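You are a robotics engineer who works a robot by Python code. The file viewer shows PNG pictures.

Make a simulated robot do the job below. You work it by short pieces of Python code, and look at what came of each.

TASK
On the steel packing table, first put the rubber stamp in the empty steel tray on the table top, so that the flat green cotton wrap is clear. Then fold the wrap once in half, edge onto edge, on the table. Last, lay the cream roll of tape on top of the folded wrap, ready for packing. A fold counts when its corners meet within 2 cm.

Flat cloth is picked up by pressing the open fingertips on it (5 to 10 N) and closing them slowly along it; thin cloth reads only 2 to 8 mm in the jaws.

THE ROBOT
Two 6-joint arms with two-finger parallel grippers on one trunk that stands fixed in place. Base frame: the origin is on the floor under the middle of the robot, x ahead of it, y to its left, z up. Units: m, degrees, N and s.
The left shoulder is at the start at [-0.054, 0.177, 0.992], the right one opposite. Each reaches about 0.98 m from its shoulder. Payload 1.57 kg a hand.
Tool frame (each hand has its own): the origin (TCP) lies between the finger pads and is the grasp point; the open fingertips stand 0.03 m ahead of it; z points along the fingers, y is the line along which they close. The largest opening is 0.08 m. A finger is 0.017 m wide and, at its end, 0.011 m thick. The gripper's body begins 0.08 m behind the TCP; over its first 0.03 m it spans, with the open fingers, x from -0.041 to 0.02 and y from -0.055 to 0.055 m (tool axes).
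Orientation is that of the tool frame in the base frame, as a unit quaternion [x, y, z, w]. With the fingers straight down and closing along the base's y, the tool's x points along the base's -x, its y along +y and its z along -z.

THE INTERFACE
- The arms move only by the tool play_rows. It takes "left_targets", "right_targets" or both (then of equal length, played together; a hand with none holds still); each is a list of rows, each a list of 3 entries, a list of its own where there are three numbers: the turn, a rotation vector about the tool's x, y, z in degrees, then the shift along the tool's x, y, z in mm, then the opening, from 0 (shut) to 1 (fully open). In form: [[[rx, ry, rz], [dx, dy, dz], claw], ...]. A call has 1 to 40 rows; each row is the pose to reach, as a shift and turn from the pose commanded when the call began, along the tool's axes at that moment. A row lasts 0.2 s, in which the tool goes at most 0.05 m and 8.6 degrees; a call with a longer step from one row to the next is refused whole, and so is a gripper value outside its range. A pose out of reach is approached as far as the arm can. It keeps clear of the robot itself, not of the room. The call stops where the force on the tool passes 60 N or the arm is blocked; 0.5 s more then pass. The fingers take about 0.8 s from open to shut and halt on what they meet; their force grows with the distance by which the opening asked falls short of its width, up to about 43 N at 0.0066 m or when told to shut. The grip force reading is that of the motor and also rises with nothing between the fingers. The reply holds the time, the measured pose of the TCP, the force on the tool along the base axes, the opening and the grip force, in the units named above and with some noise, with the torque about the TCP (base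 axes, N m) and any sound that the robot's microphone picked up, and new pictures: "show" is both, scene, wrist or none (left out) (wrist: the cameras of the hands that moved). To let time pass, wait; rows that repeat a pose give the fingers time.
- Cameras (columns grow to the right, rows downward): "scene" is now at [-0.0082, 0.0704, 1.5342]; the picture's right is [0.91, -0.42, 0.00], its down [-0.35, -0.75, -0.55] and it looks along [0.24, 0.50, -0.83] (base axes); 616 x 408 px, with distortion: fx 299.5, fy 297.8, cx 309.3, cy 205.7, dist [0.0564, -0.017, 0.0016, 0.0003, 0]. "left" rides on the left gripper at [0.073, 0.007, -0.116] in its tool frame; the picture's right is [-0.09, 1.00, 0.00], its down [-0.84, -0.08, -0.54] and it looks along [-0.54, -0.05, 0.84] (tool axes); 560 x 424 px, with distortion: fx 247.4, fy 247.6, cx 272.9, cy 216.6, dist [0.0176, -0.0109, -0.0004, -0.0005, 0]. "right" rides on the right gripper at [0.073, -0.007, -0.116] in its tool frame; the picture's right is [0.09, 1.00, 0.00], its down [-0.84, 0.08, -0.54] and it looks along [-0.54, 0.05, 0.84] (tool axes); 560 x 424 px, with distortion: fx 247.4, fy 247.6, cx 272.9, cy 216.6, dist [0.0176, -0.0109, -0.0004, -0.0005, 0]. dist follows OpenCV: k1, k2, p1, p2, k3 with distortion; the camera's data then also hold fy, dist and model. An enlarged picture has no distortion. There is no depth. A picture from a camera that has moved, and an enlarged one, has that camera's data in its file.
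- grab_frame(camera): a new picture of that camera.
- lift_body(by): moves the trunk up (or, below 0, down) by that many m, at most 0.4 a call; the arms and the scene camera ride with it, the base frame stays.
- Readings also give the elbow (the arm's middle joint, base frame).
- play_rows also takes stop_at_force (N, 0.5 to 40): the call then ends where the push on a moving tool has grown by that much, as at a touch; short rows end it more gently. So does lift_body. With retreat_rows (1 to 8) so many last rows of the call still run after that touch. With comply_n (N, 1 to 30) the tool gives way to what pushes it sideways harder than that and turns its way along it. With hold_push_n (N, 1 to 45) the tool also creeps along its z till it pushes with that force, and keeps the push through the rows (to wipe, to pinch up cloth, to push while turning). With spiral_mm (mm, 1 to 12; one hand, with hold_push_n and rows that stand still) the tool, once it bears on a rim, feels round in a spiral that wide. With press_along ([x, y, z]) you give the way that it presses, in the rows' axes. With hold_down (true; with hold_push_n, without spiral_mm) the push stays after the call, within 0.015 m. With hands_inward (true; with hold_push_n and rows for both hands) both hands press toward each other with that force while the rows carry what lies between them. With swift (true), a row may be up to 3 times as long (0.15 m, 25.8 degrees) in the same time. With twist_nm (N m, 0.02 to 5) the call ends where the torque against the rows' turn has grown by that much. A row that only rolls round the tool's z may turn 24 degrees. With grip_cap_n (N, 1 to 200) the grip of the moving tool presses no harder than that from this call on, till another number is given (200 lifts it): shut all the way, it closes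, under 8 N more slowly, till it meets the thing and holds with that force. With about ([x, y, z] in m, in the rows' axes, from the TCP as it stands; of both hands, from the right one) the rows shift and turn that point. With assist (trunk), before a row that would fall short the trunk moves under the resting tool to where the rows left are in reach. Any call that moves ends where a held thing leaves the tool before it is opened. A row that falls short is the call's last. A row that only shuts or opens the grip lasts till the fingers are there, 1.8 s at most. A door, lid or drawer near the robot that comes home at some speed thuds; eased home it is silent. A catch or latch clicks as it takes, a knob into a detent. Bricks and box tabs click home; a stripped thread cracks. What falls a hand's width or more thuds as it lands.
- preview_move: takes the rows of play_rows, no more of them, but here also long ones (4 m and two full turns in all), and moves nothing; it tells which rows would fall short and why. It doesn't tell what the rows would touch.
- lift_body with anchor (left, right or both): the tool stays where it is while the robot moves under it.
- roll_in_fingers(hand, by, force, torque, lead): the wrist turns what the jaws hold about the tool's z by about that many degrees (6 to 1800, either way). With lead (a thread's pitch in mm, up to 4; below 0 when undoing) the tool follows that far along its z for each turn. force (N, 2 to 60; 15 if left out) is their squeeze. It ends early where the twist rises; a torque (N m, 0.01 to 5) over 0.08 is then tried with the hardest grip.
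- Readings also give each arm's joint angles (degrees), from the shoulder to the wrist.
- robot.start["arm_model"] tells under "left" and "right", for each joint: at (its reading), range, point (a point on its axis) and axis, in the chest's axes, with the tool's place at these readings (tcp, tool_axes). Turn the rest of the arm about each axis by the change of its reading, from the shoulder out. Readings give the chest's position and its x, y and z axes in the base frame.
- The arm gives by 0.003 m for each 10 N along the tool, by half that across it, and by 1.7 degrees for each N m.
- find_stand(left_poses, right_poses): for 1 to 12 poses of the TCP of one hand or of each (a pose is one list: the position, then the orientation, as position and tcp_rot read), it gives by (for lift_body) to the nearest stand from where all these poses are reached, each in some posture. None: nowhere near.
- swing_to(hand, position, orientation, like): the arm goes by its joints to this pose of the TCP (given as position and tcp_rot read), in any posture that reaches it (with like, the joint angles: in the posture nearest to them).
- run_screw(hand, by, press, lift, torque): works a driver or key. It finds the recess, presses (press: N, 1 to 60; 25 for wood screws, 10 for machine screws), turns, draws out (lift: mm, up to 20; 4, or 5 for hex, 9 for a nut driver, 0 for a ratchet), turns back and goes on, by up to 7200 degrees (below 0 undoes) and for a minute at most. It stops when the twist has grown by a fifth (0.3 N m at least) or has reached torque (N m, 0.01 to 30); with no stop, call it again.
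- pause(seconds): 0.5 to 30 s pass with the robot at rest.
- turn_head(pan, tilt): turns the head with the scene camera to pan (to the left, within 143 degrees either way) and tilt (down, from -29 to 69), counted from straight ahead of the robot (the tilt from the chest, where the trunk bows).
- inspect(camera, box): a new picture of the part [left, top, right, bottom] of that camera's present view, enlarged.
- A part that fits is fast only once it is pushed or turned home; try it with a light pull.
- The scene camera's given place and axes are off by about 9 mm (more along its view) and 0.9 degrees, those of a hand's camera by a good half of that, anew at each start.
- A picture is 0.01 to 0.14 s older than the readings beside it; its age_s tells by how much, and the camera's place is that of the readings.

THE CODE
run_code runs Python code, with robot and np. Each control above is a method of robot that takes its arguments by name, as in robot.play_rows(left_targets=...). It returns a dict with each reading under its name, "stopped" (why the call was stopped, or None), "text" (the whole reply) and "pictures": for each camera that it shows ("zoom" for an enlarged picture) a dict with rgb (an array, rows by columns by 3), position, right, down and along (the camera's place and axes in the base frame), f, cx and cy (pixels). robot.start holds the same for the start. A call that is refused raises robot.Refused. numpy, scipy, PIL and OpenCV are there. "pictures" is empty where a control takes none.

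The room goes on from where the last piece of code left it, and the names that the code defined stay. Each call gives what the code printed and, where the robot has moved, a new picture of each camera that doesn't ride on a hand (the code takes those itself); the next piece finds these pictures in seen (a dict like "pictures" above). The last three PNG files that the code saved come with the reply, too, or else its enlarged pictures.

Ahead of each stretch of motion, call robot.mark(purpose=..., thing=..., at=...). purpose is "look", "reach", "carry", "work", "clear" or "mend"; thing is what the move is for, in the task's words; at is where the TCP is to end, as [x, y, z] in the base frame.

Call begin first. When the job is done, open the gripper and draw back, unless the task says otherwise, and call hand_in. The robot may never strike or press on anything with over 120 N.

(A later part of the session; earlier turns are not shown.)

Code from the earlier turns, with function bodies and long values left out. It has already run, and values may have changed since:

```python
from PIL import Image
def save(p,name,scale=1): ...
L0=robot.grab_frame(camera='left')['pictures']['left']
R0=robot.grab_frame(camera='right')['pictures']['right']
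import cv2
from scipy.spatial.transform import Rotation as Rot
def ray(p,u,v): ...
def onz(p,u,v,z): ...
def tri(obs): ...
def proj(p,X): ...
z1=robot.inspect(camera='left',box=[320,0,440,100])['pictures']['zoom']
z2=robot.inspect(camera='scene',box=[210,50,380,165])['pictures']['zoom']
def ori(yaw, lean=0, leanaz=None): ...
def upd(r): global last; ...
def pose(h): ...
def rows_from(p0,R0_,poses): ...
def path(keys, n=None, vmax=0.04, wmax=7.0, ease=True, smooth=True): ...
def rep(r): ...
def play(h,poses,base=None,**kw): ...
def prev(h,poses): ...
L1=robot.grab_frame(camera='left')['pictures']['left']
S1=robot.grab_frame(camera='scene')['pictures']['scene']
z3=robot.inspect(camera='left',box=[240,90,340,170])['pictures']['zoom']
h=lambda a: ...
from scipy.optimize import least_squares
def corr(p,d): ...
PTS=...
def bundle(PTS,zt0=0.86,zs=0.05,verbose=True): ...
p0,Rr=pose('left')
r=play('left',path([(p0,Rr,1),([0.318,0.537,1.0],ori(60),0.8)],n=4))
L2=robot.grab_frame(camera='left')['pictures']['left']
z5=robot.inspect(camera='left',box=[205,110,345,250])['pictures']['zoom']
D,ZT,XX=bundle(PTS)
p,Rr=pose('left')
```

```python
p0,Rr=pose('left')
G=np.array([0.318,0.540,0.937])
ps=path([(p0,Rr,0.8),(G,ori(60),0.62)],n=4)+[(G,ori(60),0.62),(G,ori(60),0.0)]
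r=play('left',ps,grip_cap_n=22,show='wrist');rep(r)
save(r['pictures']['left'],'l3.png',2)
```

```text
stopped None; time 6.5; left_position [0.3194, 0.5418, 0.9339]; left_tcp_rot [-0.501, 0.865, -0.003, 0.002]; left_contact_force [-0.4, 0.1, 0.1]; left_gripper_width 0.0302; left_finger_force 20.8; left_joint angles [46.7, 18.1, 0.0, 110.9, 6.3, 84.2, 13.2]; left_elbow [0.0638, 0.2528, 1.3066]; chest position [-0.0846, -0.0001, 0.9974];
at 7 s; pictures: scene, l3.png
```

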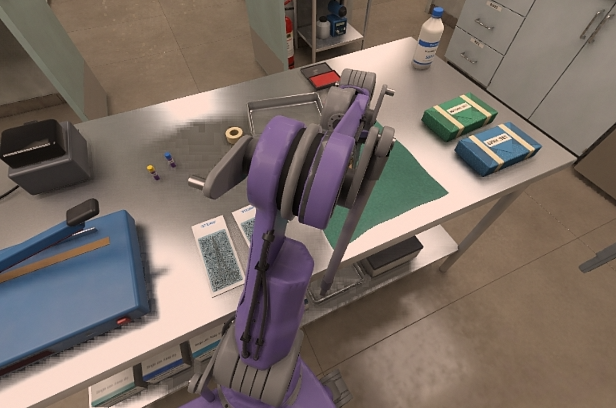

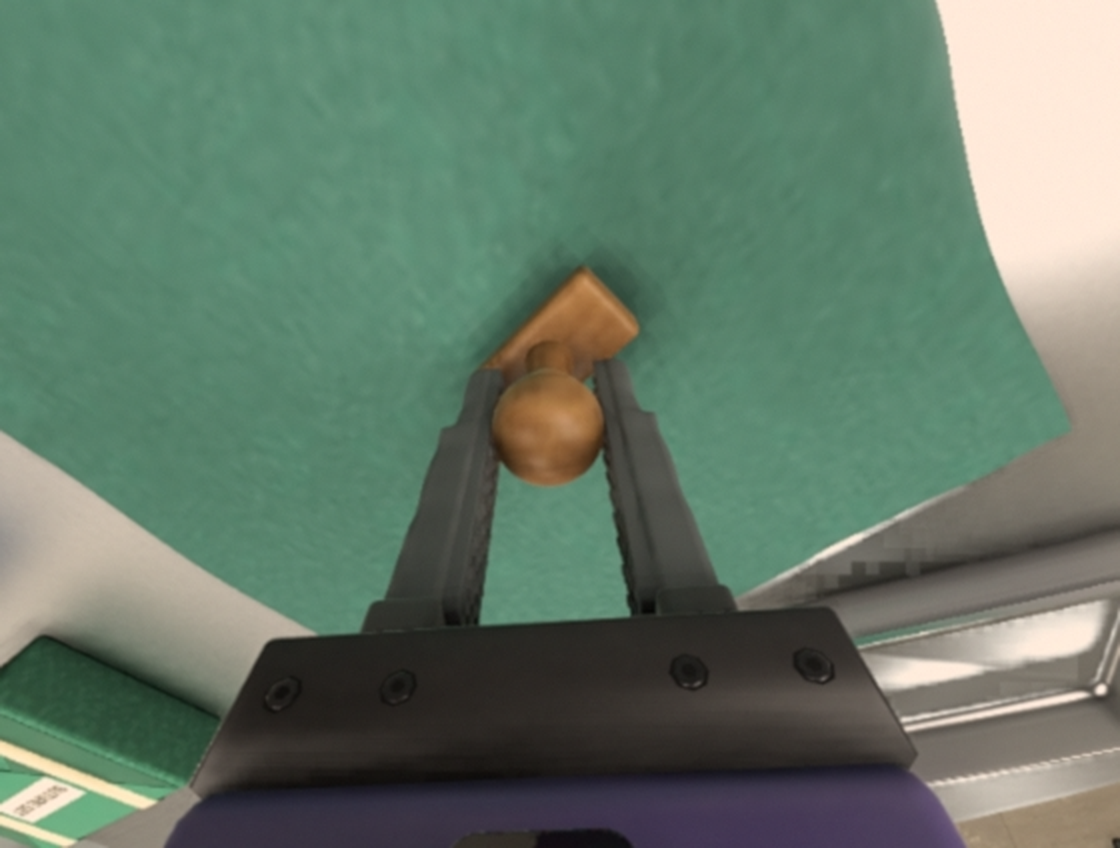

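```python
L3=r['pictures']['left']
T=np.array([0.259,0.820,0.935])
robot.mark(purpose='carry',thing='rubber stamp',at=T.tolist())
p0,Rr=pose('left')
ps=path([(p0,Rr,0),(p0+[-0.003,0.012,0.05],ori(60),0),([0.295,0.65,1.025],ori(60),0),([0.263,0.80,1.01],ori(60),0),(T+[0,0,0.02],ori(60),0)],vmax=0.035)
r=play('left',ps,show='wrist');rep(r)
L4=robot.grab_frame(camera='left')['pictures']['left'];save(L4,'l4.png',2)
```

```text
stopped None; time 9.5; left_position [0.2588, 0.8183, 0.9573]; left_tcp_rot [-0.502, 0.865, 0.001, 0.001]; left_contact_force [-0.5, -0.7, 0.1]; left_gripper_width 0.0302; left_finger_force 20.7; left_joint angles [66.1, 56.8, 0.0, 82.8, 7.4, 86.6, -6.2]; left_elbow [0.0876, 0.4416, 1.1627]; chest position [-0.0846, -0.0002, 0.9975];
at 10 s; pictures: scene, l4.png
```

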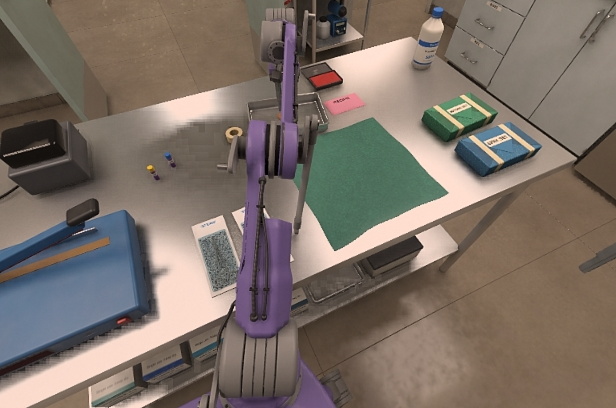

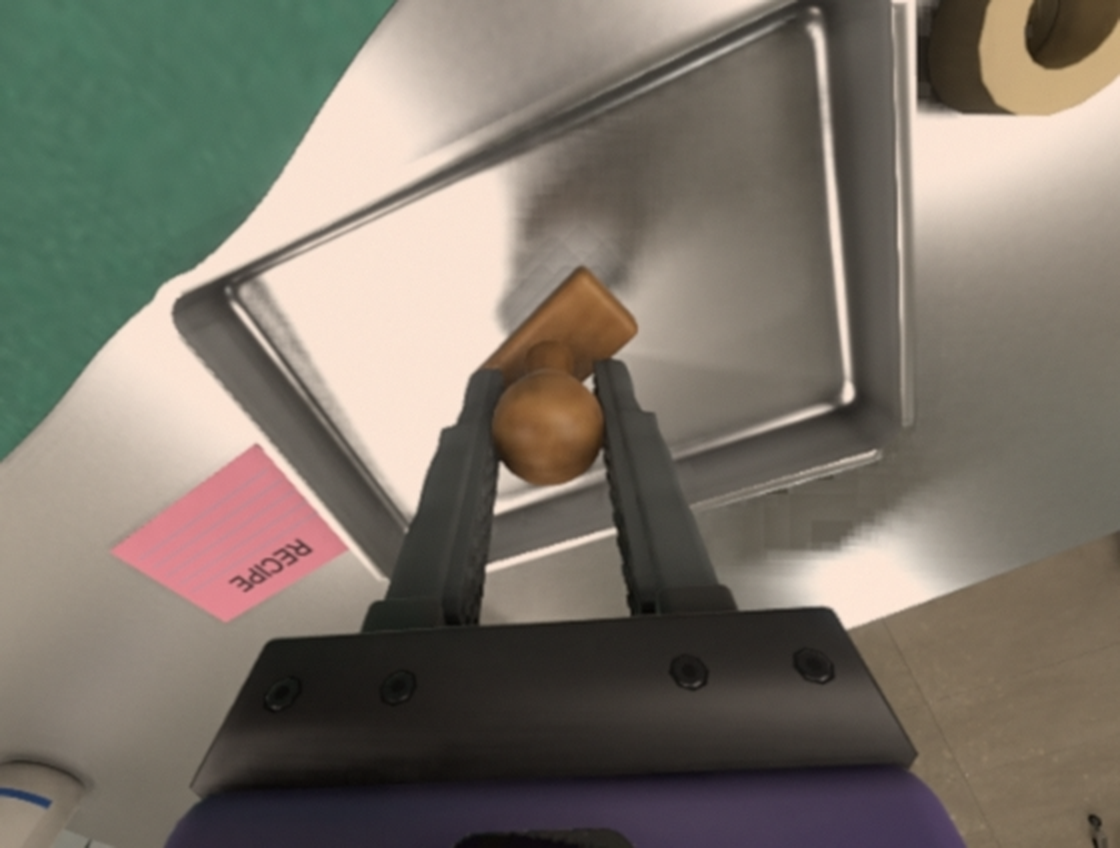

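```python
p0,Rr=pose('left')
ps=[(p0+[0,0,-0.005*i],Rr,0) for i in range(1,8)]
r=play('left',ps,stop_at_force=2.5);rep(r)
S2=robot.grab_frame(camera='scene')['pictures']['scene']
z6=robot.inspect(camera='scene',box=[260,100,470,260])['pictures']['zoom'];save(z6,'z6.png',2)
```

```text
stopped stopped in row 6 (left hand): the force on the tool changed by as much as was asked; the commanded pose now lies on the row's line, as far along as the tool got; time 11.2; left_position [0.258, 0.8195, 0.9385]; left_tcp_rot [-0.502, 0.865, 0.001, 0.001]; left_contact_force [0.1, 1.0, 1.0]; left_gripper_width 0.0302; left_finger_force 21.3; left_joint angles [66.1, 56.9, 0.0, 86.3, 7.4, 86.6, -6.1]; left_elbow [0.088, 0.4422, 1.1586]; chest position [-0.0847, -0.0003, 0.9974];
at 11 s; pictures: scene, z6.png
```

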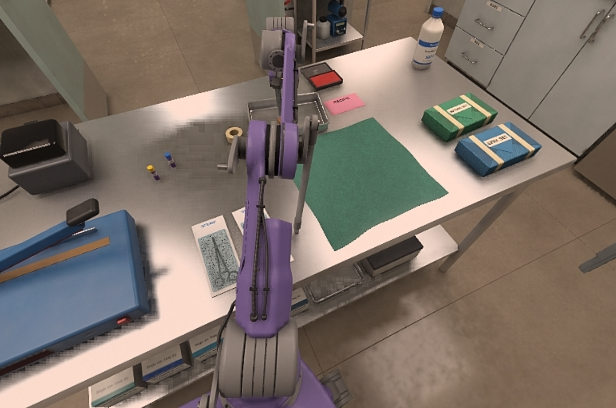

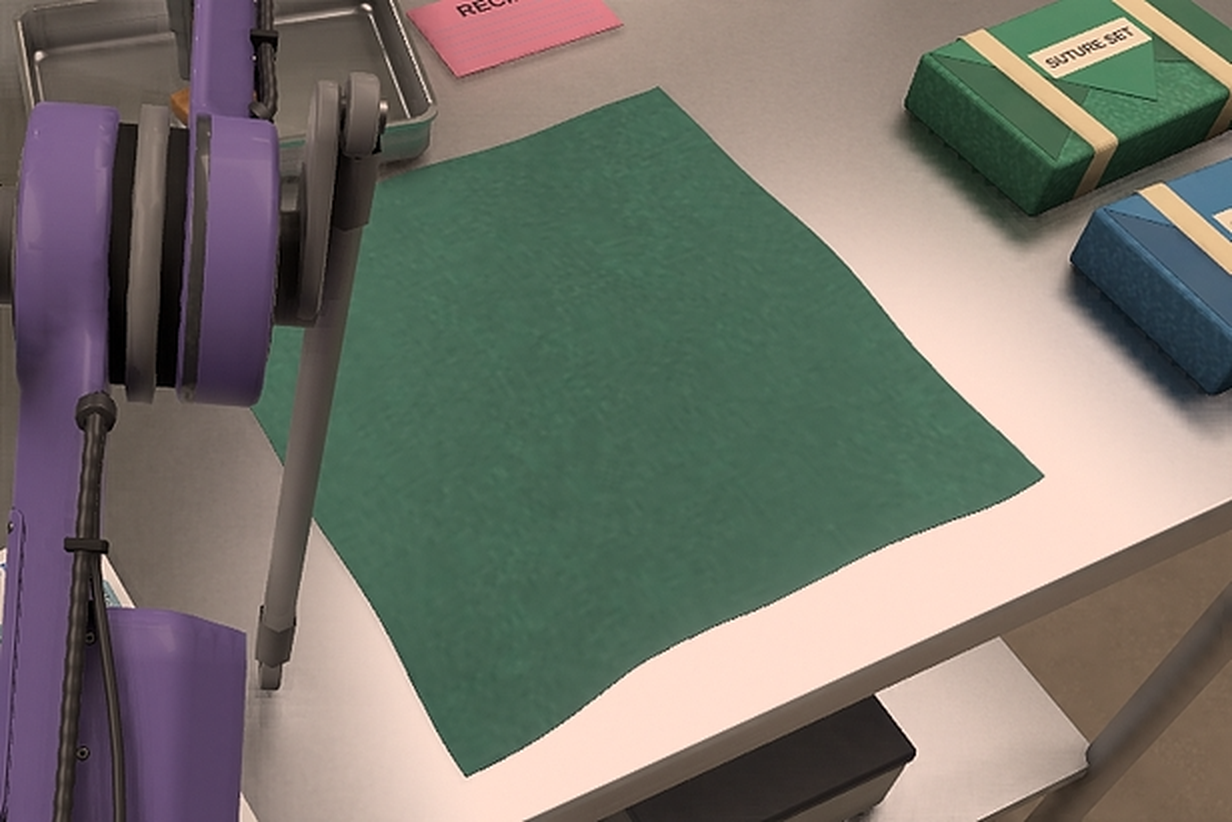

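```python
PTS['A'][1].append(('s',z6,522,238,1.5));PTS['B'][1].append(('s',z6,329,43,1.5))
PTS['D']=(0.002,[('s',z6,233.5,388,1.5)])
PTS['k1'][1].append(('l',L4,*h((257,444)),.8));PTS['k2'][1].append(('l',L4,*h((110,551)),.8));PTS['k3'][1].append(('l',L4,*h((226,622)),.8))
PTS['C'][1].append(('l',L3,*h((1072,429)),.8))
D,ZT,XX=bundle(PTS)
def prev2(lp,rp):
    pl,Rl=pose('left');pr,Rr=pose('right')
    return robot.preview_move(left_targets=rows_from(pl,Rl,lp),right_targets=rows_from(pr,Rr,rp))['text']
zt=0.902
for yaw in (0,45,90):
  print('--- yaw',yaw)
  lp=[([0.18,0.68,1.02],ori(yaw),.5),([0.18,0.68,zt],ori(yaw),.5),([0.34,0.69,1.04],ori(yaw),0),([0.51,0.70,zt],ori(yaw,20,43),0)]
  rp=[([0.20,0.35,1.02],ori(yaw),.5),([0.20,0.35,zt],ori(yaw),.5),([0.355,0.36,1.04],ori(yaw),0),([0.525,0.37,zt],ori(yaw,20,43),0)]
  print(prev2(lp,rp))
```

```text
cost 14.900507732703451 n 59 table 0.8704863077778296 0.002836399479522913
{'l': array([-0.0023, -0.0031, -0.0021,  0.0081,  0.004 ,  0.0005]), 'r': array([-0.001 ,  0.0014,  0.0008, -0.0018, -0.002 ,  0.0012]), 's': array([-0.0021, -0.0003, -0.0004,  0.0103, -0.0058,  0.0075])}
A [0.5353 0.3568 0.873 ] [0.0016 0.0016 0.0029]
B [0.5201 0.7152 0.8725] [0.0022 0.0021 0.003 ]
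k1 [0.4078 0.7833 0.8711] [0.0017 0.0014 0.0029]
k2 [0.5347 0.7824 0.8711] [0.0021 0.0017 0.0029]
k3 [0.5362 0.8588 0.8709] [0.0025 0.002  0.0029]
k4 [0.4074 0.8566 0.871 ] [0.0025 0.003  0.003 ]
s1 [0.2898 0.5171 0.8838] [0.001  0.0013 0.0047]
s2 [0.285  0.5458 0.8855] [0.001  0.0017 0.0047]
s4 [0.3502 0.5294 0.8834] [0.0014 0.0015 0.0045]
knob [0.3174 0.5384 0.929 ] [0.0012 0.0023 0.006 ]
tape [0.0794 0.8193 0.8938] [0.0023 0.0039 0.0039]
C [0.1595 0.6938 0.8724] [0.0014 0.0021 0.003 ]
t1 [0.1265 0.7728 0.9064] [0.0025 0.0046 0.0044]
t2 [0.1597 0.9212 0.9082] [0.0026 0.007  0.0048]
D [0.1759 0.3342 0.8725] [0.0024 0.0024 0.003 ]
--- yaw 0
every row is in reach
--- yaw 45
every row is in reach
--- yaw 90
every row is in reach
at 11 s; pictures: scene
```

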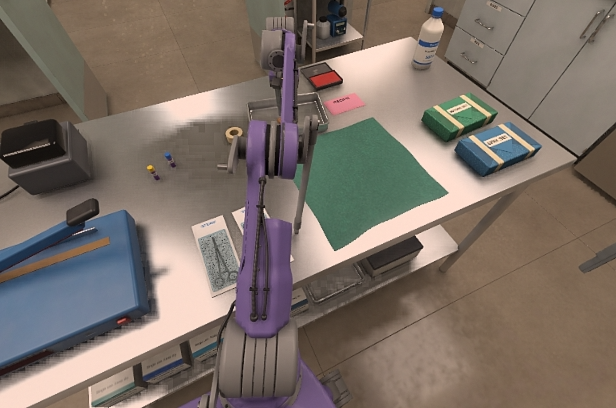

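```python
for lean,az in ((0,0),(8,43),(14,43),(15,0),(25,0)):
  lp=[([0.18,0.68,1.02],ori(90),.5),([0.34,0.69,1.04],ori(90),0),([0.52,0.70,zt],ori(90,lean,az),0),([0.53,0.70,zt+0.05],ori(90,lean,az),0)]
  rp=[([0.20,0.35,1.02],ori(90),.5),([0.355,0.36,1.04],ori(90),0),([0.535,0.37,zt],ori(90,lean,az),0),([0.545,0.37,zt+0.05],ori(90,lean,az),0)]
  print(lean,az,prev2(lp,rp),'\n')
for xr,yr in ((0.17,0.35),(0.14,0.35),(0.11,0.35),(0.17,0.42),(0.17,0.5)):
  lp=[([0.17,0.68,1.02],ori(90),.5),([0.17,0.68,zt],ori(90),.5),([0.17,0.68,zt],ori(90),.5)]
  rp=[([0.30,0.35,1.02],ori(90),.5),([0.25,0.35,zt],ori(90),.5),([xr,yr,zt],ori(90),.5)]
  print(xr,yr,prev2(lp,rp),'\n')
```

```text
0 0 left hand would fall short: row 3, 4 (row 3: the arm is stretched; short by 0.068 m and 0.0 degrees; no clear posture reaches the last pose from here; it does with the tool turned by [21.0, -21.0, 0.0] degrees about the base axes; with assist the robot looks for a place from which the rows are in reach)
right hand would fall short: row 3, 4 (row 3: the arm is stretched; short by 0.136 m and 0.0 degrees; no clear posture reaches the last pose from here; with assist the robot looks for a place from which the rows are in reach) 

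8 43 left hand would fall short: row 4 (row 4: the arm is stretched; short by 0.052 m and 0.0 degrees; the last pose is in reach with the trunk moved by 0.05 m; with assist the robot looks for a place from which the rows are in reach)
right hand would fall short: row 3, 4 (row 3: the arm is stretched; short by 0.086 m and 3.0 degrees; no clear posture reaches the last pose from here; it does with the tool turned by [21.0, -21.0, 0.0] degrees about the base axes; with assist the robot looks for a place from which the rows are in reach) 

14 43 right hand would fall short: row 3, 4 (row 3: the arm is stretched; short by 0.013 m and 1.0 degrees; the last pose is in reach with the trunk moved by 0.05 m; with assist the robot looks for a place from which the rows are in reach) 

15 0 left hand would fall short: row 4 (row 4: the arm is stretched; short by 0.018 m and 0.0 degrees; the last pose is in reach with the trunk moved by 0.05 m; with assist the robot looks for a place from which the rows are in reach)
right hand would fall short: row 3, 4 (row 3: the arm is stretched; short by 0.062 m and 4.0 degrees; the last pose is in reach with the trunk moved by 0.05 m; with assist the robot looks for a place from which the rows are in reach) 

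25 0 right hand would fall short: row 4 (row 4: the arm is stretched; short by 0.015 m and 0.0 degrees; the last pose is in reach with the trunk moved by 0.05 m; with assist the robot looks for a place from which the rows are in reach) 

0.17 0.35 every row is in reach 

0.14 0.35 every row is in reach 

0.11 0.35 right hand would fall short: row 3 (row 3: the arm would meet the other arm; short by 0.009 m and 0.0 degrees; no clear posture reaches the last pose from here; it does with the tool turned by [0.0, 15.0, 0.0] degrees about the base axes; with assist the robot looks for a place from which the rows are in reach) 

0.17 0.42 every row is in reach 

0.17 0.5 right hand would fall short: row 3 (row 3: the arm would meet the other arm; short by 0.007 m and 0.0 degrees; no clear posture reaches the last pose from here; it does with the tool turned by [11.0, 11.0, 0.0] degrees about the base axes; with assist the robot looks for a place from which the rows are in reach)
at 11 s; pictures: scene
```

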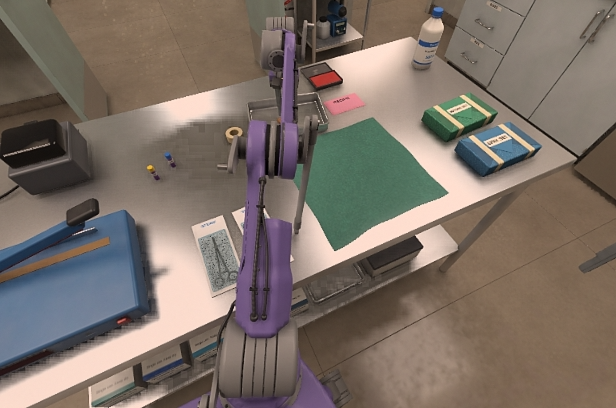

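```python
def green(p):
    a=np.asarray(p['rgb']).astype(float)
    return (a[...,1]-a[...,0])/(a.sum(-1)+30)
def outline(p,d,z=0.8725,thr=0.04):
    m=(green(p)>thr).astype(np.uint8)
    m=cv2.morphologyEx(m,cv2.MORPH_OPEN,np.ones((3,3),np.uint8))
    cs,_=cv2.findContours(m,cv2.RETR_EXTERNAL,cv2.CHAIN_APPROX_NONE)
    c=max(cs,key=cv2.contourArea)[:,0]
    H,W=m.shape;c=c[(c[:,0]>1)&(c[:,0]<W-2)&(c[:,1]>1)&(c[:,1]<H-2)]
    q=corr(p,d)
    return np.array([onz(q,u,v,z)[:2] for u,v in c])
def topview(p,d,z=0.8725,x0=0.05,x1=0.65,y0=0.25,y1=0.85,s=1500):
    q=corr(p,d);xs=np.arange(x0,x1,1/s);ys=np.arange(y1,y0,-1/s)
    Xg,Yg=np.meshgrid(xs,ys);P=np.stack([Xg.ravel(),Yg.ravel(),np.full(Xg.size,z)],1)-q['position']
    c=np.stack([P@q['right'],P@q['down'],P@q['along']],1)
    x=c[:,0]/c[:,2];y=c[:,1]/c[:,2];r2=x*x+y*y
    k=np.array(q['dist']) if q.get('dist') is not None else np.zeros(5)
    f=1+k[0]*r2+k[1]*r2*r2
    xd=x*f+2*k[2]*x*y+k[3]*(r2+2*x*x);yd=y*f+k[2]*(r2+2*y*y)+2*k[3]*x*y
    u=q['f']*xd+q['cx'];v=q.get('fy',q['f'])*yd+q['cy'];bad=(c[:,2]<0.02)|(r2>3);u[bad]=-9;v[bad]=-9
    im=cv2.remap(np.asarray(q['rgb']).astype(np.uint8),u.reshape(Xg.shape).astype(np.float32),v.reshape(Xg.shape).astype(np.float32),cv2.INTER_CUBIC)
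    im=np.ascontiguousarray(im)
    for gx in np.arange(np.ceil(x0*20)/20,x1,0.05):
        i=int(round((gx-x0)*s));cv2.line(im,(i,0),(i,12),(255,255,0),1);cv2.putText(im,'%.2f'%gx,(i+2,24),0,0.4,(255,255,0),1)
        for gy in np.arange(np.ceil(y0*20)/20,y1,0.05):
            j=int(round((y1-gy)*s));cv2.drawMarker(im,(i,j),(255,255,0),0,5,1)
    for gy in np.arange(np.ceil(y0*20)/20,y1,0.05):
        j=int(round((y1-gy)*s));cv2.putText(im,'%.2f'%gy,(2,j-2),0,0.4,(255,255,0),1)
    return im
Image.fromarray(topview(z6,D['s'])).save('t1.png')
Image.fromarray(topview(L1,D['l'])).save('t2.png')
z7=robot.inspect(camera='scene',box=[320,185,422,253])['pictures']['zoom'];save(z7,'z7.png',2)
```

```text
at 11 s; pictures: t1.png, t2.png, z7.png
```

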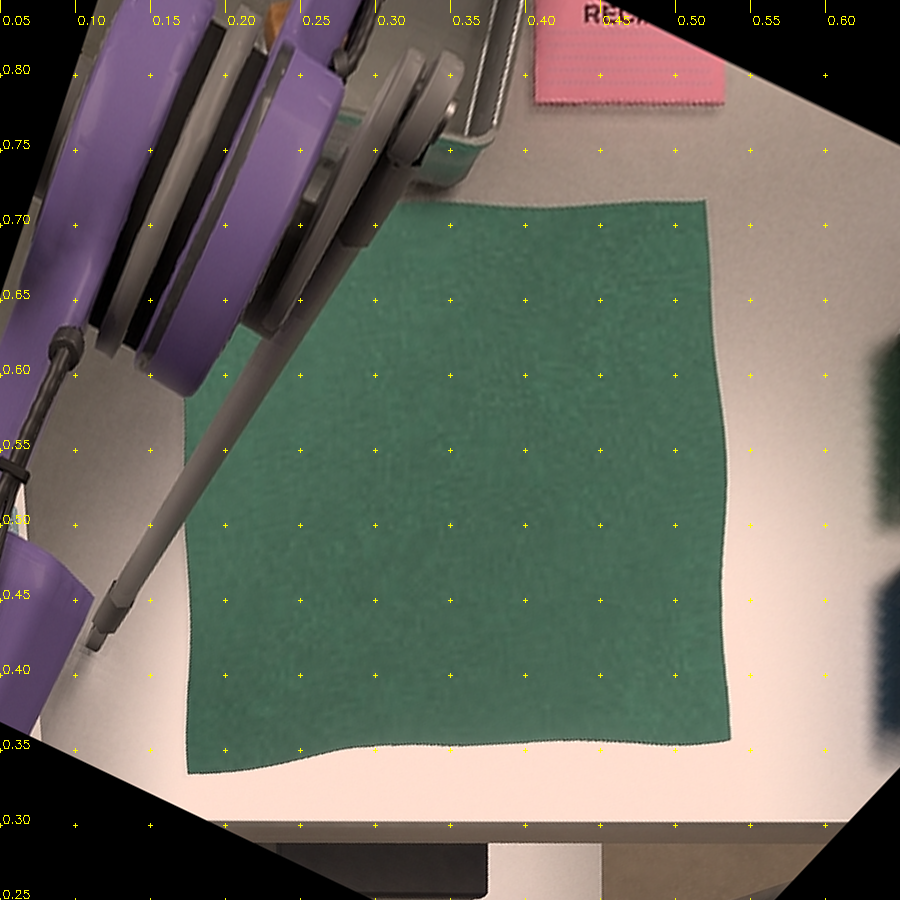

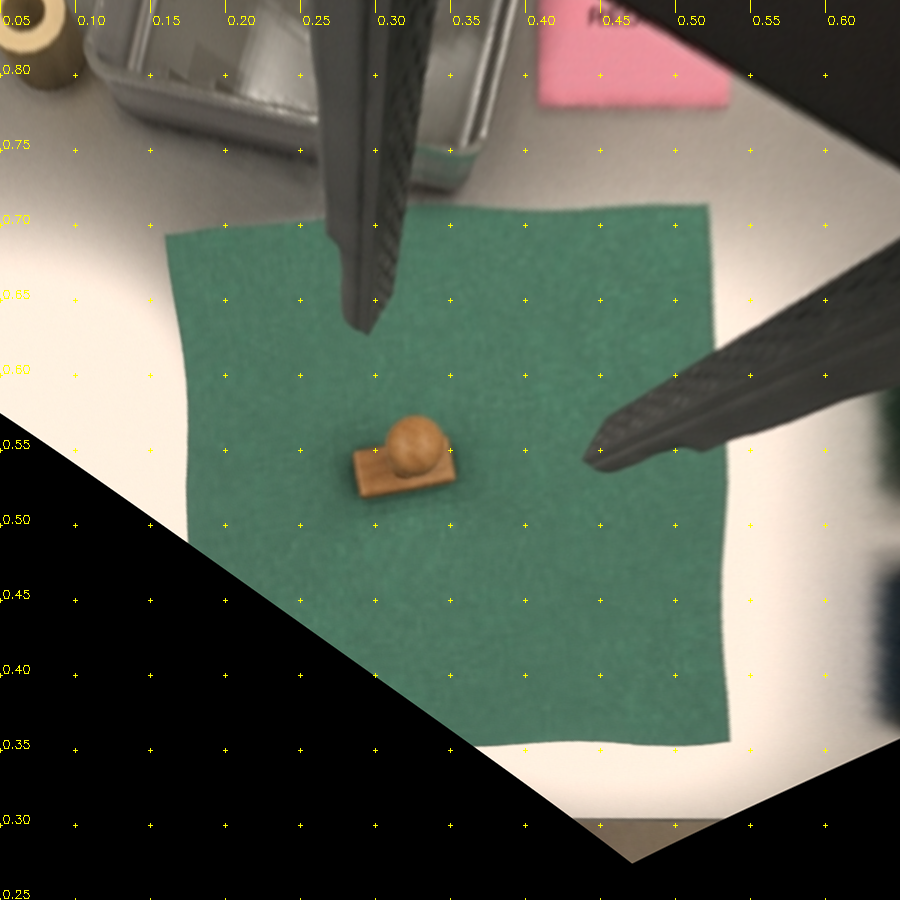

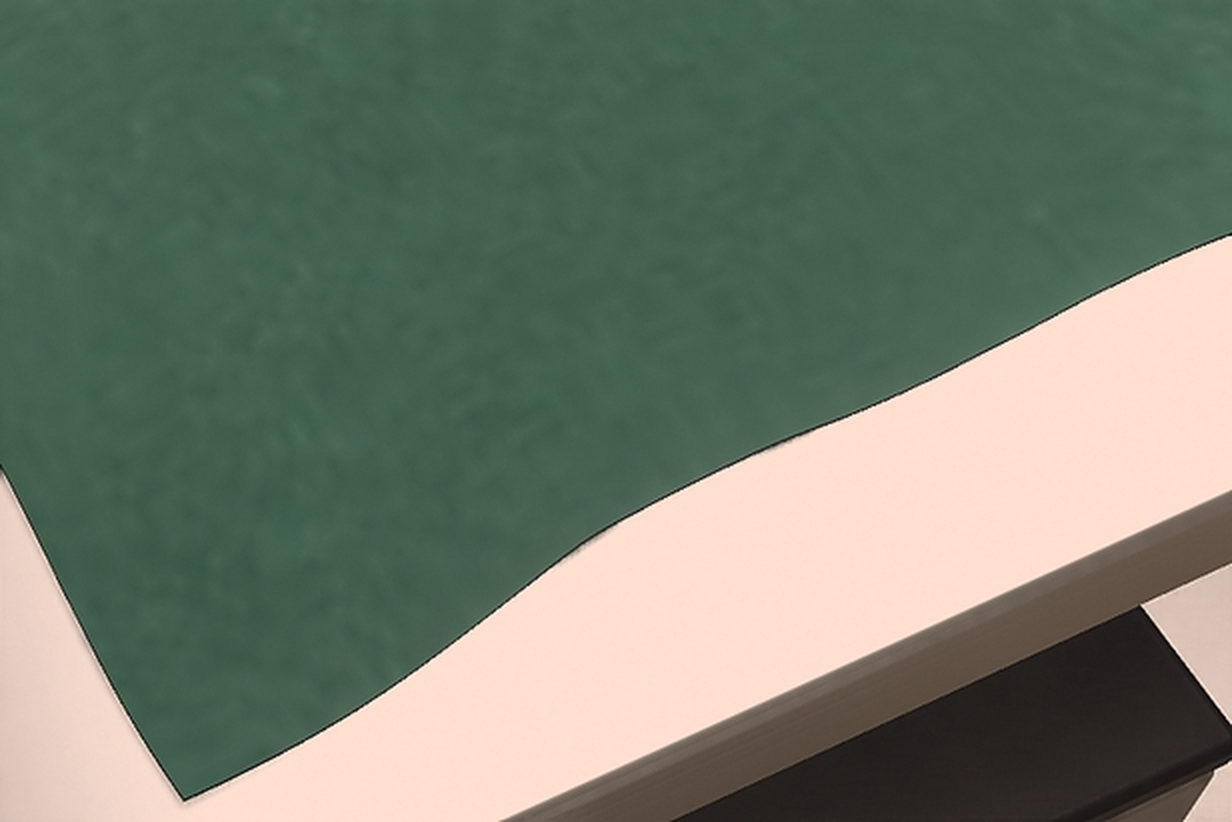

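```python
def play2(lp,rp,bl=None,br=None,**kw):
    pl,Rl=bl if bl is not None else pose('left');pr,Rr=br if br is not None else pose('right')
    return upd(robot.play_rows(left_targets=rows_from(pl,Rl,lp),right_targets=rows_from(pr,Rr,rp),**kw))
def rep2(r):
    print('stopped',r.get('stopped'),'t',r.get('time'),'chest',r.get('chest position'))
    for s in ('left','right'):
        print(s,*[r.get(s+'_'+k) for k in ('position','tcp_rot','contact_force','torque','gripper_width','finger_force','joint angles')])
W=0.045/0.08
pl,Rl=pose('left');pr,Rr=pose('right')
PL=np.array([0.1925,0.675,0.955]);PR=np.array([0.2045,0.356,0.955])
lk=[(pl+[0,0,0.085],Rl,0.62),([0.235,0.765,1.035],ori(72),0.6),([0.198,0.69,1.0],ori(89),W),(PL,ori(93),W)]
rk=[(pr,Rr,1),([0.33,0.22,1.10],ori(50),0.75),([0.225,0.34,1.01],ori(86),W),(PR,ori(93),W)]
lp=path([(pl,Rl,0.62)]+lk,n=17);rp=path(rk,n=17)
print(prev2(lp,rp))
def chk(ps,p0,R0_):
    P=np.array([p0]+[p[0] for p in ps]);Rs=[R0_]+[p[1] for p in ps]
    return np.linalg.norm(np.diff(P,axis=0),axis=1).max(),max(np.degrees((a.inv()*b).magnitude()) for a,b in zip(Rs,Rs[1:]))
print(chk(lp,pl,Rl),chk(rp,pr,Rr))
print(np.array([p[0] for p in lp]))
```

```text
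left hand would fall short: row 4, 5, 6 (row 4: the arm is stretched; short by 0.004 m and 0.0 degrees; another posture of the arm reaches the last pose; with assist the robot looks for a place from which the rows are in reach)
(np.float64(0.024154732101156928), np.float64(3.4650338073014737)) (np.float64(0.03511887911117588), np.float64(6.443108826006922))
[[0.258  0.8195 0.9457]
 [0.258  0.8195 0.9662]
 [0.258  0.8195 0.9904]
 [0.258  0.8195 1.0093]
 [0.258  0.8195 1.0215]
 [0.2562 0.8152 1.0273]
 [0.2494 0.7986 1.0317]
 [0.2405 0.7776 1.0344]
 [0.2326 0.7599 1.0348]
 [0.2243 0.7428 1.0316]
 [0.2153 0.7253 1.0252]
 [0.207  0.7092 1.0165]
 [0.2005 0.6958 1.0063]
 [0.1967 0.6866 0.9947]
 [0.1939 0.6797 0.9769]
 [0.1927 0.6759 0.9606]
 [0.1925 0.675  0.955 ]]
at 11 s; pictures: scene
```

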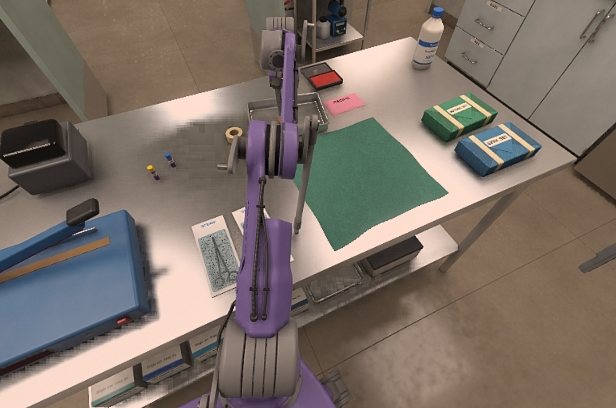

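```python
lk=[(pl,Rl,0.62),(pl+[-0.004,-0.007,0.045],Rl,0.62),([0.235,0.77,1.015],ori(70),0.6),([0.198,0.69,0.995],ori(89),W),(PL,ori(93),W)]
lp=path(lk,n=15);rp=path(rk,n=15)
print(prev2(lp,rp),chk(lp,pl,Rl),chk(rp,pr,Rr))
if prev2(lp,rp).startswith('every'):
    robot.mark(purpose='clear',thing='rubber stamp',at=(pl+[0,0,0.002]).tolist())
    r=play('left',[(pl,Rl,0.62)]);rep2(r)
    robot.mark(purpose='reach',thing='green cotton wrap',at=[0.1925,0.675,0.903])
    r=play2(lp,rp);rep2(r)
    L5=robot.grab_frame(camera='left')['pictures']['left'];R5=robot.grab_frame(camera='right')['pictures']['right']
    save(L5,'l5.png',2);save(R5,'r5.png',2)
```

```text
every row is in reach (np.float64(0.022035567285270553), np.float64(3.4134421636068573)) (np.float64(0.04026020288993768), np.float64(7.434356337700288))
stopped None t 11.7 chest [-0.0846, -0.0001, 0.9974]
left [0.258, 0.8195, 0.9385] [-0.502, 0.865, 0.001, 0.001] [-0.8, -1.0, -0.1] [-0.01, 0.01, -0.03] 0.0501 0.1 [66.1, 56.8, 0.0, 86.3, 7.4, 86.6, -6.1]
right [0.4142, 0.0171, 1.1525] [0.0, 1.0, 0.0, 0.0] [0.6, 0.5, 0.5] [-0.05, 0.01, 0.01] 0.0798 0.0 [-25.4, 8.9, 0.0, 70.9, -3.5, 82.6, 25.6]
stopped None t 15.3 chest [-0.0845, -0.0001, 0.9975]
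left [0.1917, 0.6766, 0.9565] [0.723, -0.691, -0.002, 0.002] [0.6, -0.3, 0.2] [-0.01, 0.0, -0.01] 0.0449 0.0 [66.4, 24.7, 0.0, 107.4, 7.3, 87.0, 26.0]
right [0.2031, 0.357, 0.9563] [0.724, -0.69, -0.001, -0.001] [-0.4, 0.2, 0.1] [-0.02, -0.01, 0.01] 0.0449 0.1 [-66.8, 30.2, 0.0, 104.3, -7.5, 86.7, -25.8]
at 15 s; pictures: scene, l5.png, r5.png
```

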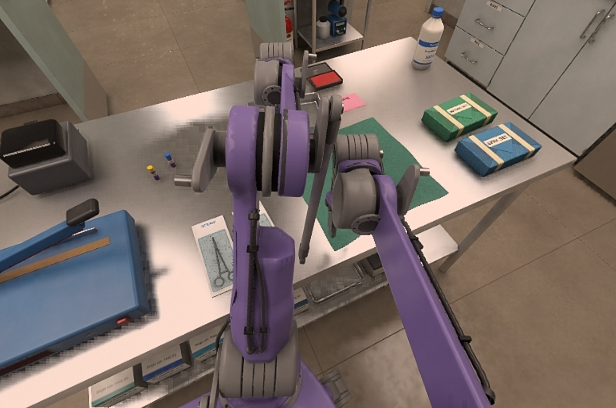

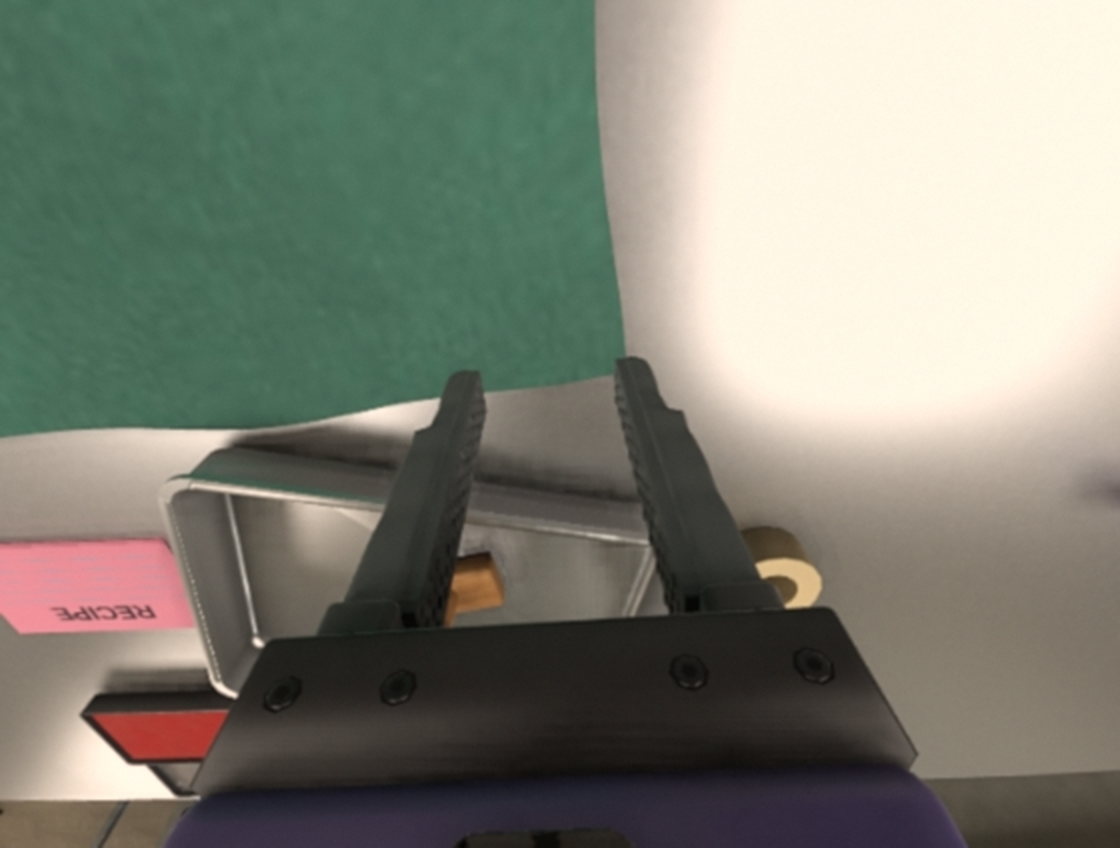

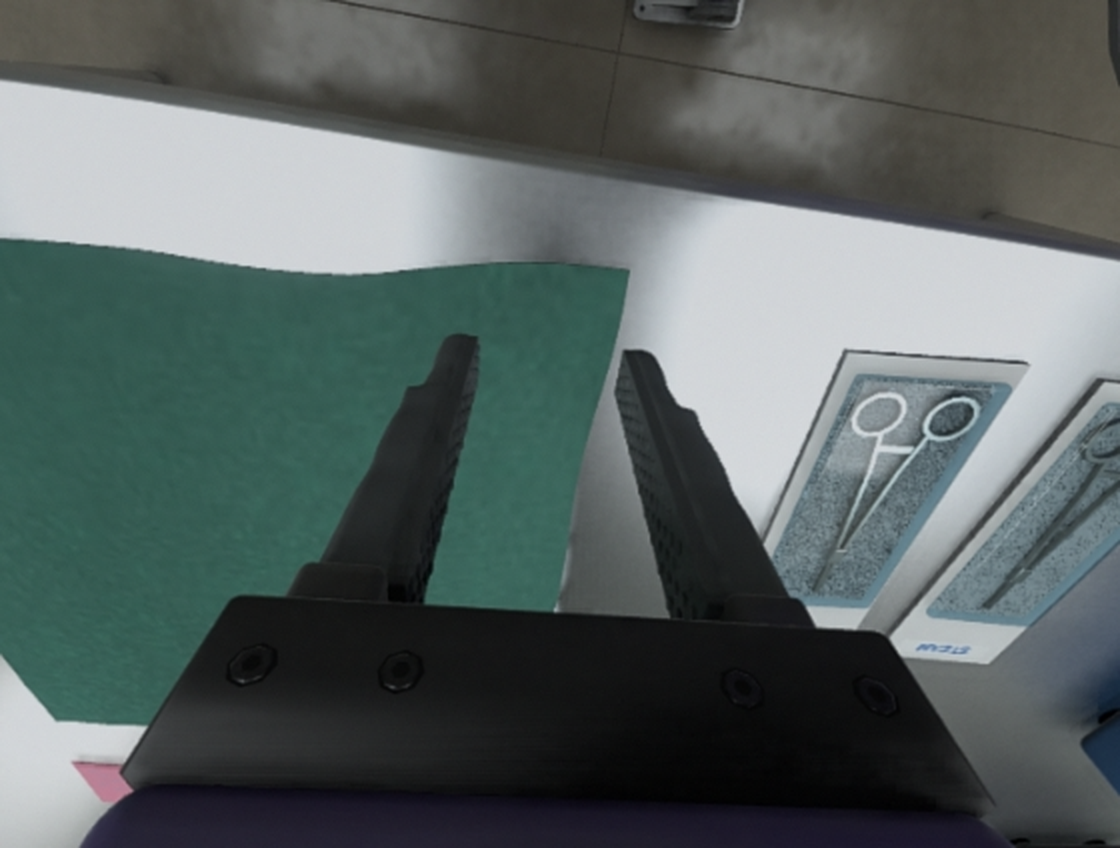

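```python
PTS['D'][1].append(('r',R5,*h((630,269)),.7));PTS['B'][1].append(('r',R5,*h((56,720)),1.));PTS['k2'][1].append(('r',R5,*h((72,762)),1.2))
PTS['k1'][1].append(('l',L5,*h((166,540)),1.));PTS['k3'][1].append(('l',L5,*h((19,633)),1.))
D,ZT,XX=bundle(PTS)
def foot(pic,d,hand,c,w,yaw,z=0.872,sc=2):
    im=np.ascontiguousarray(np.array(Image.fromarray(np.asarray(pic['rgb']).astype(np.uint8)).resize((560*sc,424*sc),Image.LANCZOS)))
    R_=ori(yaw)
    for q,col in ((corr(pic,d),(255,255,0)),(pic,(255,0,0))):
      for s in (-1,1):
        X=np.array([np.r_[c[:2],z]+R_.apply([a,s*(w/2+b),0]) for a,b in ((-.0085,0),(.0085,0),(.0085,.011),(-.0085,.011))])
        cv2.polylines(im,[np.int32((proj(q,X)+.25)*sc)],True,col,1)
    return im
a=foot(L5,D['l'],'left',PL,0.045,93)[200:500,400:750];b=foot(R5,D['r'],'right',PR,0.045,93)[200:500,400:750]
Image.fromarray(np.hstack([a,b])).resize((1400,600)).save('f.png')
print(onz(corr(L5,D['l']),*h((624,345)),0.872),onz(corr(R5,D['r']),*h((624,305)),0.872))
```

```text
cost 18.674266274886403 n 69 table 0.8726894503554626 0.0023959049015144906
{'l': array([-0.002 , -0.0029, -0.0044,  0.0068,  0.0015,  0.0013]), 'r': array([-0.0012,  0.0015,  0.0035, -0.0005,  0.0015,  0.0024]), 's': array([-0.0032, -0.0001, -0.0027,  0.0109, -0.0047,  0.0086])}
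A [0.5347 0.3555 0.8752] [0.0014 0.0014 0.0025]
B [0.5204 0.714  0.8747] [0.002  0.002  0.0025]
k1 [0.4074 0.7824 0.8731] [0.0016 0.0013 0.0025]
k2 [0.5347 0.7811 0.8735] [0.0019 0.0016 0.0024]
k3 [0.536  0.8575 0.8729] [0.0023 0.0019 0.0025]
k4 [0.4078 0.8557 0.8732] [0.0024 0.003  0.0026]
s1 [0.2895 0.5163 0.8864] [0.0009 0.0013 0.0044]
s2 [0.2848 0.5451 0.888 ] [0.001  0.0016 0.0044]
s4 [0.3499 0.5285 0.8859] [0.0013 0.0014 0.0042]
knob [0.317  0.5374 0.9322] [0.0011 0.0022 0.0058]
tape [0.0796 0.8194 0.8953] [0.0022 0.0038 0.0035]
C [0.1598 0.6929 0.8746] [0.0013 0.002  0.0026]
t1 [0.1265 0.7729 0.9077] [0.0024 0.0045 0.0041]
t2 [0.16   0.9216 0.9096] [0.0025 0.0069 0.0045]
D [0.1745 0.3331 0.8748] [0.0016 0.0014 0.0026]
[0.1598 0.6811 0.872 ] [0.1729 0.3481 0.872 ]
at 15 s; pictures: f.png
```

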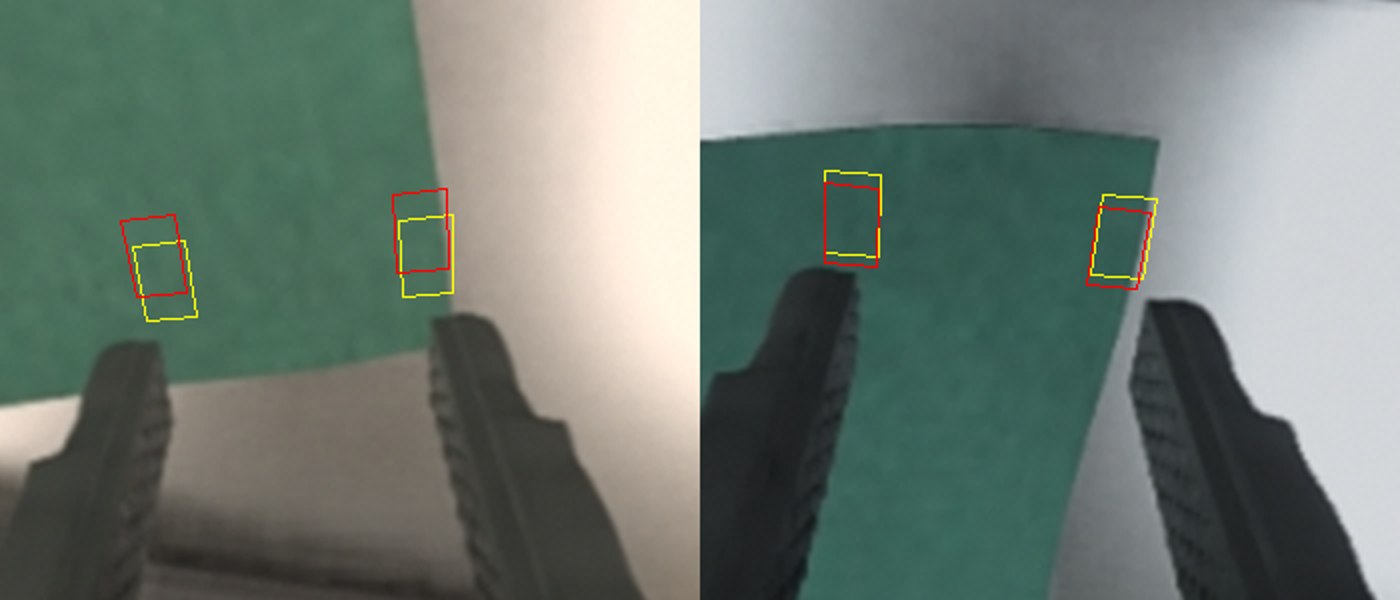

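```python
robot.mark(purpose='reach',thing='green cotton wrap',at=[0.1915,0.675,0.903])
pl,Rl=pose('left');pr,Rr=pose('right')
GL=np.array([0.1915,0.6745,0.911]);GR=np.array([0.2035,0.354,0.911])
r=play2(path([(pl,Rl,W),(GL,ori(93),W)],n=4),path([(pr,Rr,W),(GR,ori(93),W)],n=4),grip_cap_n=200);rep2(r)
z_=[[[0,0,0],[0,0,0],W]]*6
r=upd(robot.play_rows(left_targets=z_,right_targets=z_,hold_push_n=7,show='wrist'));rep2(r)
L6=r['pictures']['left'];R6=r['pictures']['right']
def pair(a,b,name,box=(140,90,420,320),sc=2.5):
    ims=[Image.fromarray(np.asarray(p['rgb']).astype(np.uint8)).crop(box) for p in (a,b)]
    w,hh=ims[0].size;o=Image.new('RGB',(2*w,hh));o.paste(ims[0],(0,0));o.paste(ims[1],(w,0));o.resize((int(2*w*sc),int(hh*sc)),Image.LANCZOS).save(name)
pair(L6,R6,'p.png')
```

```text
stopped None t 16.5 chest [-0.0845, 0.0001, 0.9958]
left [0.1918, 0.6737, 0.9119] [0.725, -0.689, 0.002, 0.001] [0.0, -0.2, 3.3] [0.04, 0.1, -0.02] 0.0449 0.0 [65.9, 27.5, 0.0, 114.8, 7.7, 86.9, 27.0]
right [0.2045, 0.3529, 0.9108] [0.727, -0.686, 0.0, -0.002] [0.7, 1.3, 6.0] [0.01, 0.01, 0.0] 0.0449 0.1 [-66.0, 32.6, 0.0, 111.3, -7.4, 86.5, -27.1]
stopped None t 18.2 chest [-0.0846, 0.0001, 0.9957]
left [0.1918, 0.6738, 0.9117] [0.725, -0.689, 0.002, 0.002] [0.4, -0.5, 8.7] [0.01, 0.16, 0.0] 0.045 0.0 [65.8, 27.6, 0.0, 114.7, 7.6, 87.0, 27.1]
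right [0.2048, 0.3524, 0.9108] [0.727, -0.686, 0.0, -0.002] [-1.4, 1.1, 8.5] [-0.04, 0.02, 0.04] 0.0449 0.1 [-65.9, 32.6, 0.0, 111.3, -7.4, 86.5, -27.2]
at 18 s; pictures: scene, p.png
```

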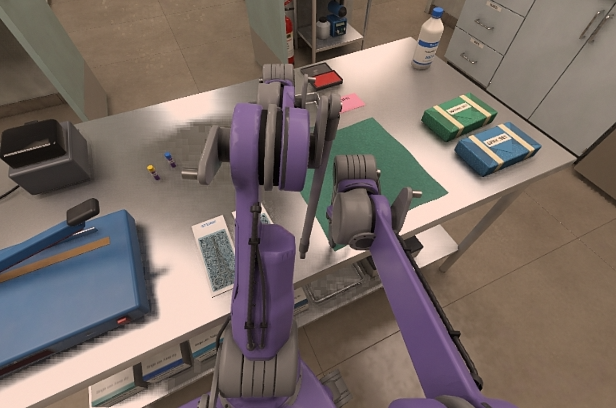

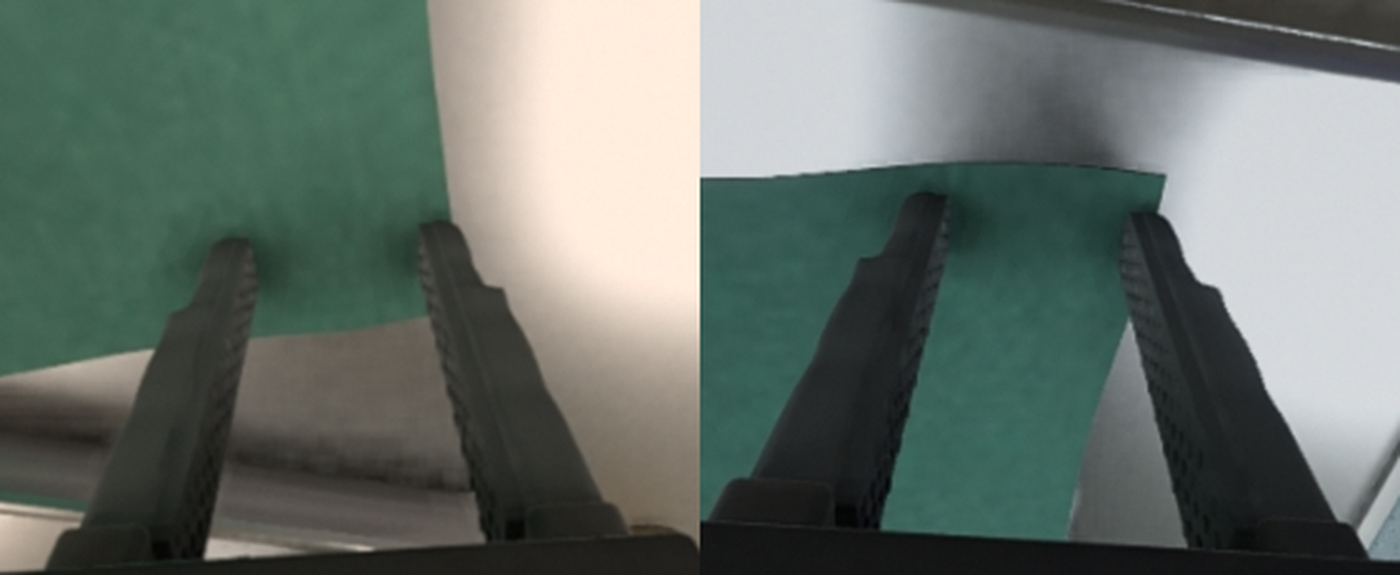

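```python
robot.mark(purpose='work',thing='green cotton wrap',at=[0.212,0.675,0.912])
n=10
rows=[[[0,0,0],[0,-20*min(1,(i+1)/n),0],W*max(0,1-(i+1)/n)] for i in range(n)]+[[[0,0,0],[0,-20,0],0]]*2
r=upd(robot.play_rows(left_targets=rows,right_targets=rows,hold_push_n=7,show='wrist'));rep2(r)
L7=r['pictures']['left'];R7=r['pictures']['right']
pair(L7,R7,'p.png')
```

```text
stopped None t 20.9 chest [-0.0848, 0.0001, 0.9956]
left [0.2122, 0.6742, 0.9118] [0.727, -0.687, 0.002, -0.001] [-0.9, -1.5, 8.2] [-0.03, 0.11, 0.02] 0.0023 16.2 [64.0, 28.6, 0.0, 113.6, 7.5, 86.5, 28.9]
right [0.223, 0.3549, 0.9111] [0.727, -0.686, -0.001, 0.001] [0.0, 0.3, 5.9] [-0.03, 0.02, -0.03] 0.0033 11.6 [-64.2, 34.2, 0.0, 109.7, -7.2, 86.7, -28.9]
at 21 s; pictures: scene, p.png
```

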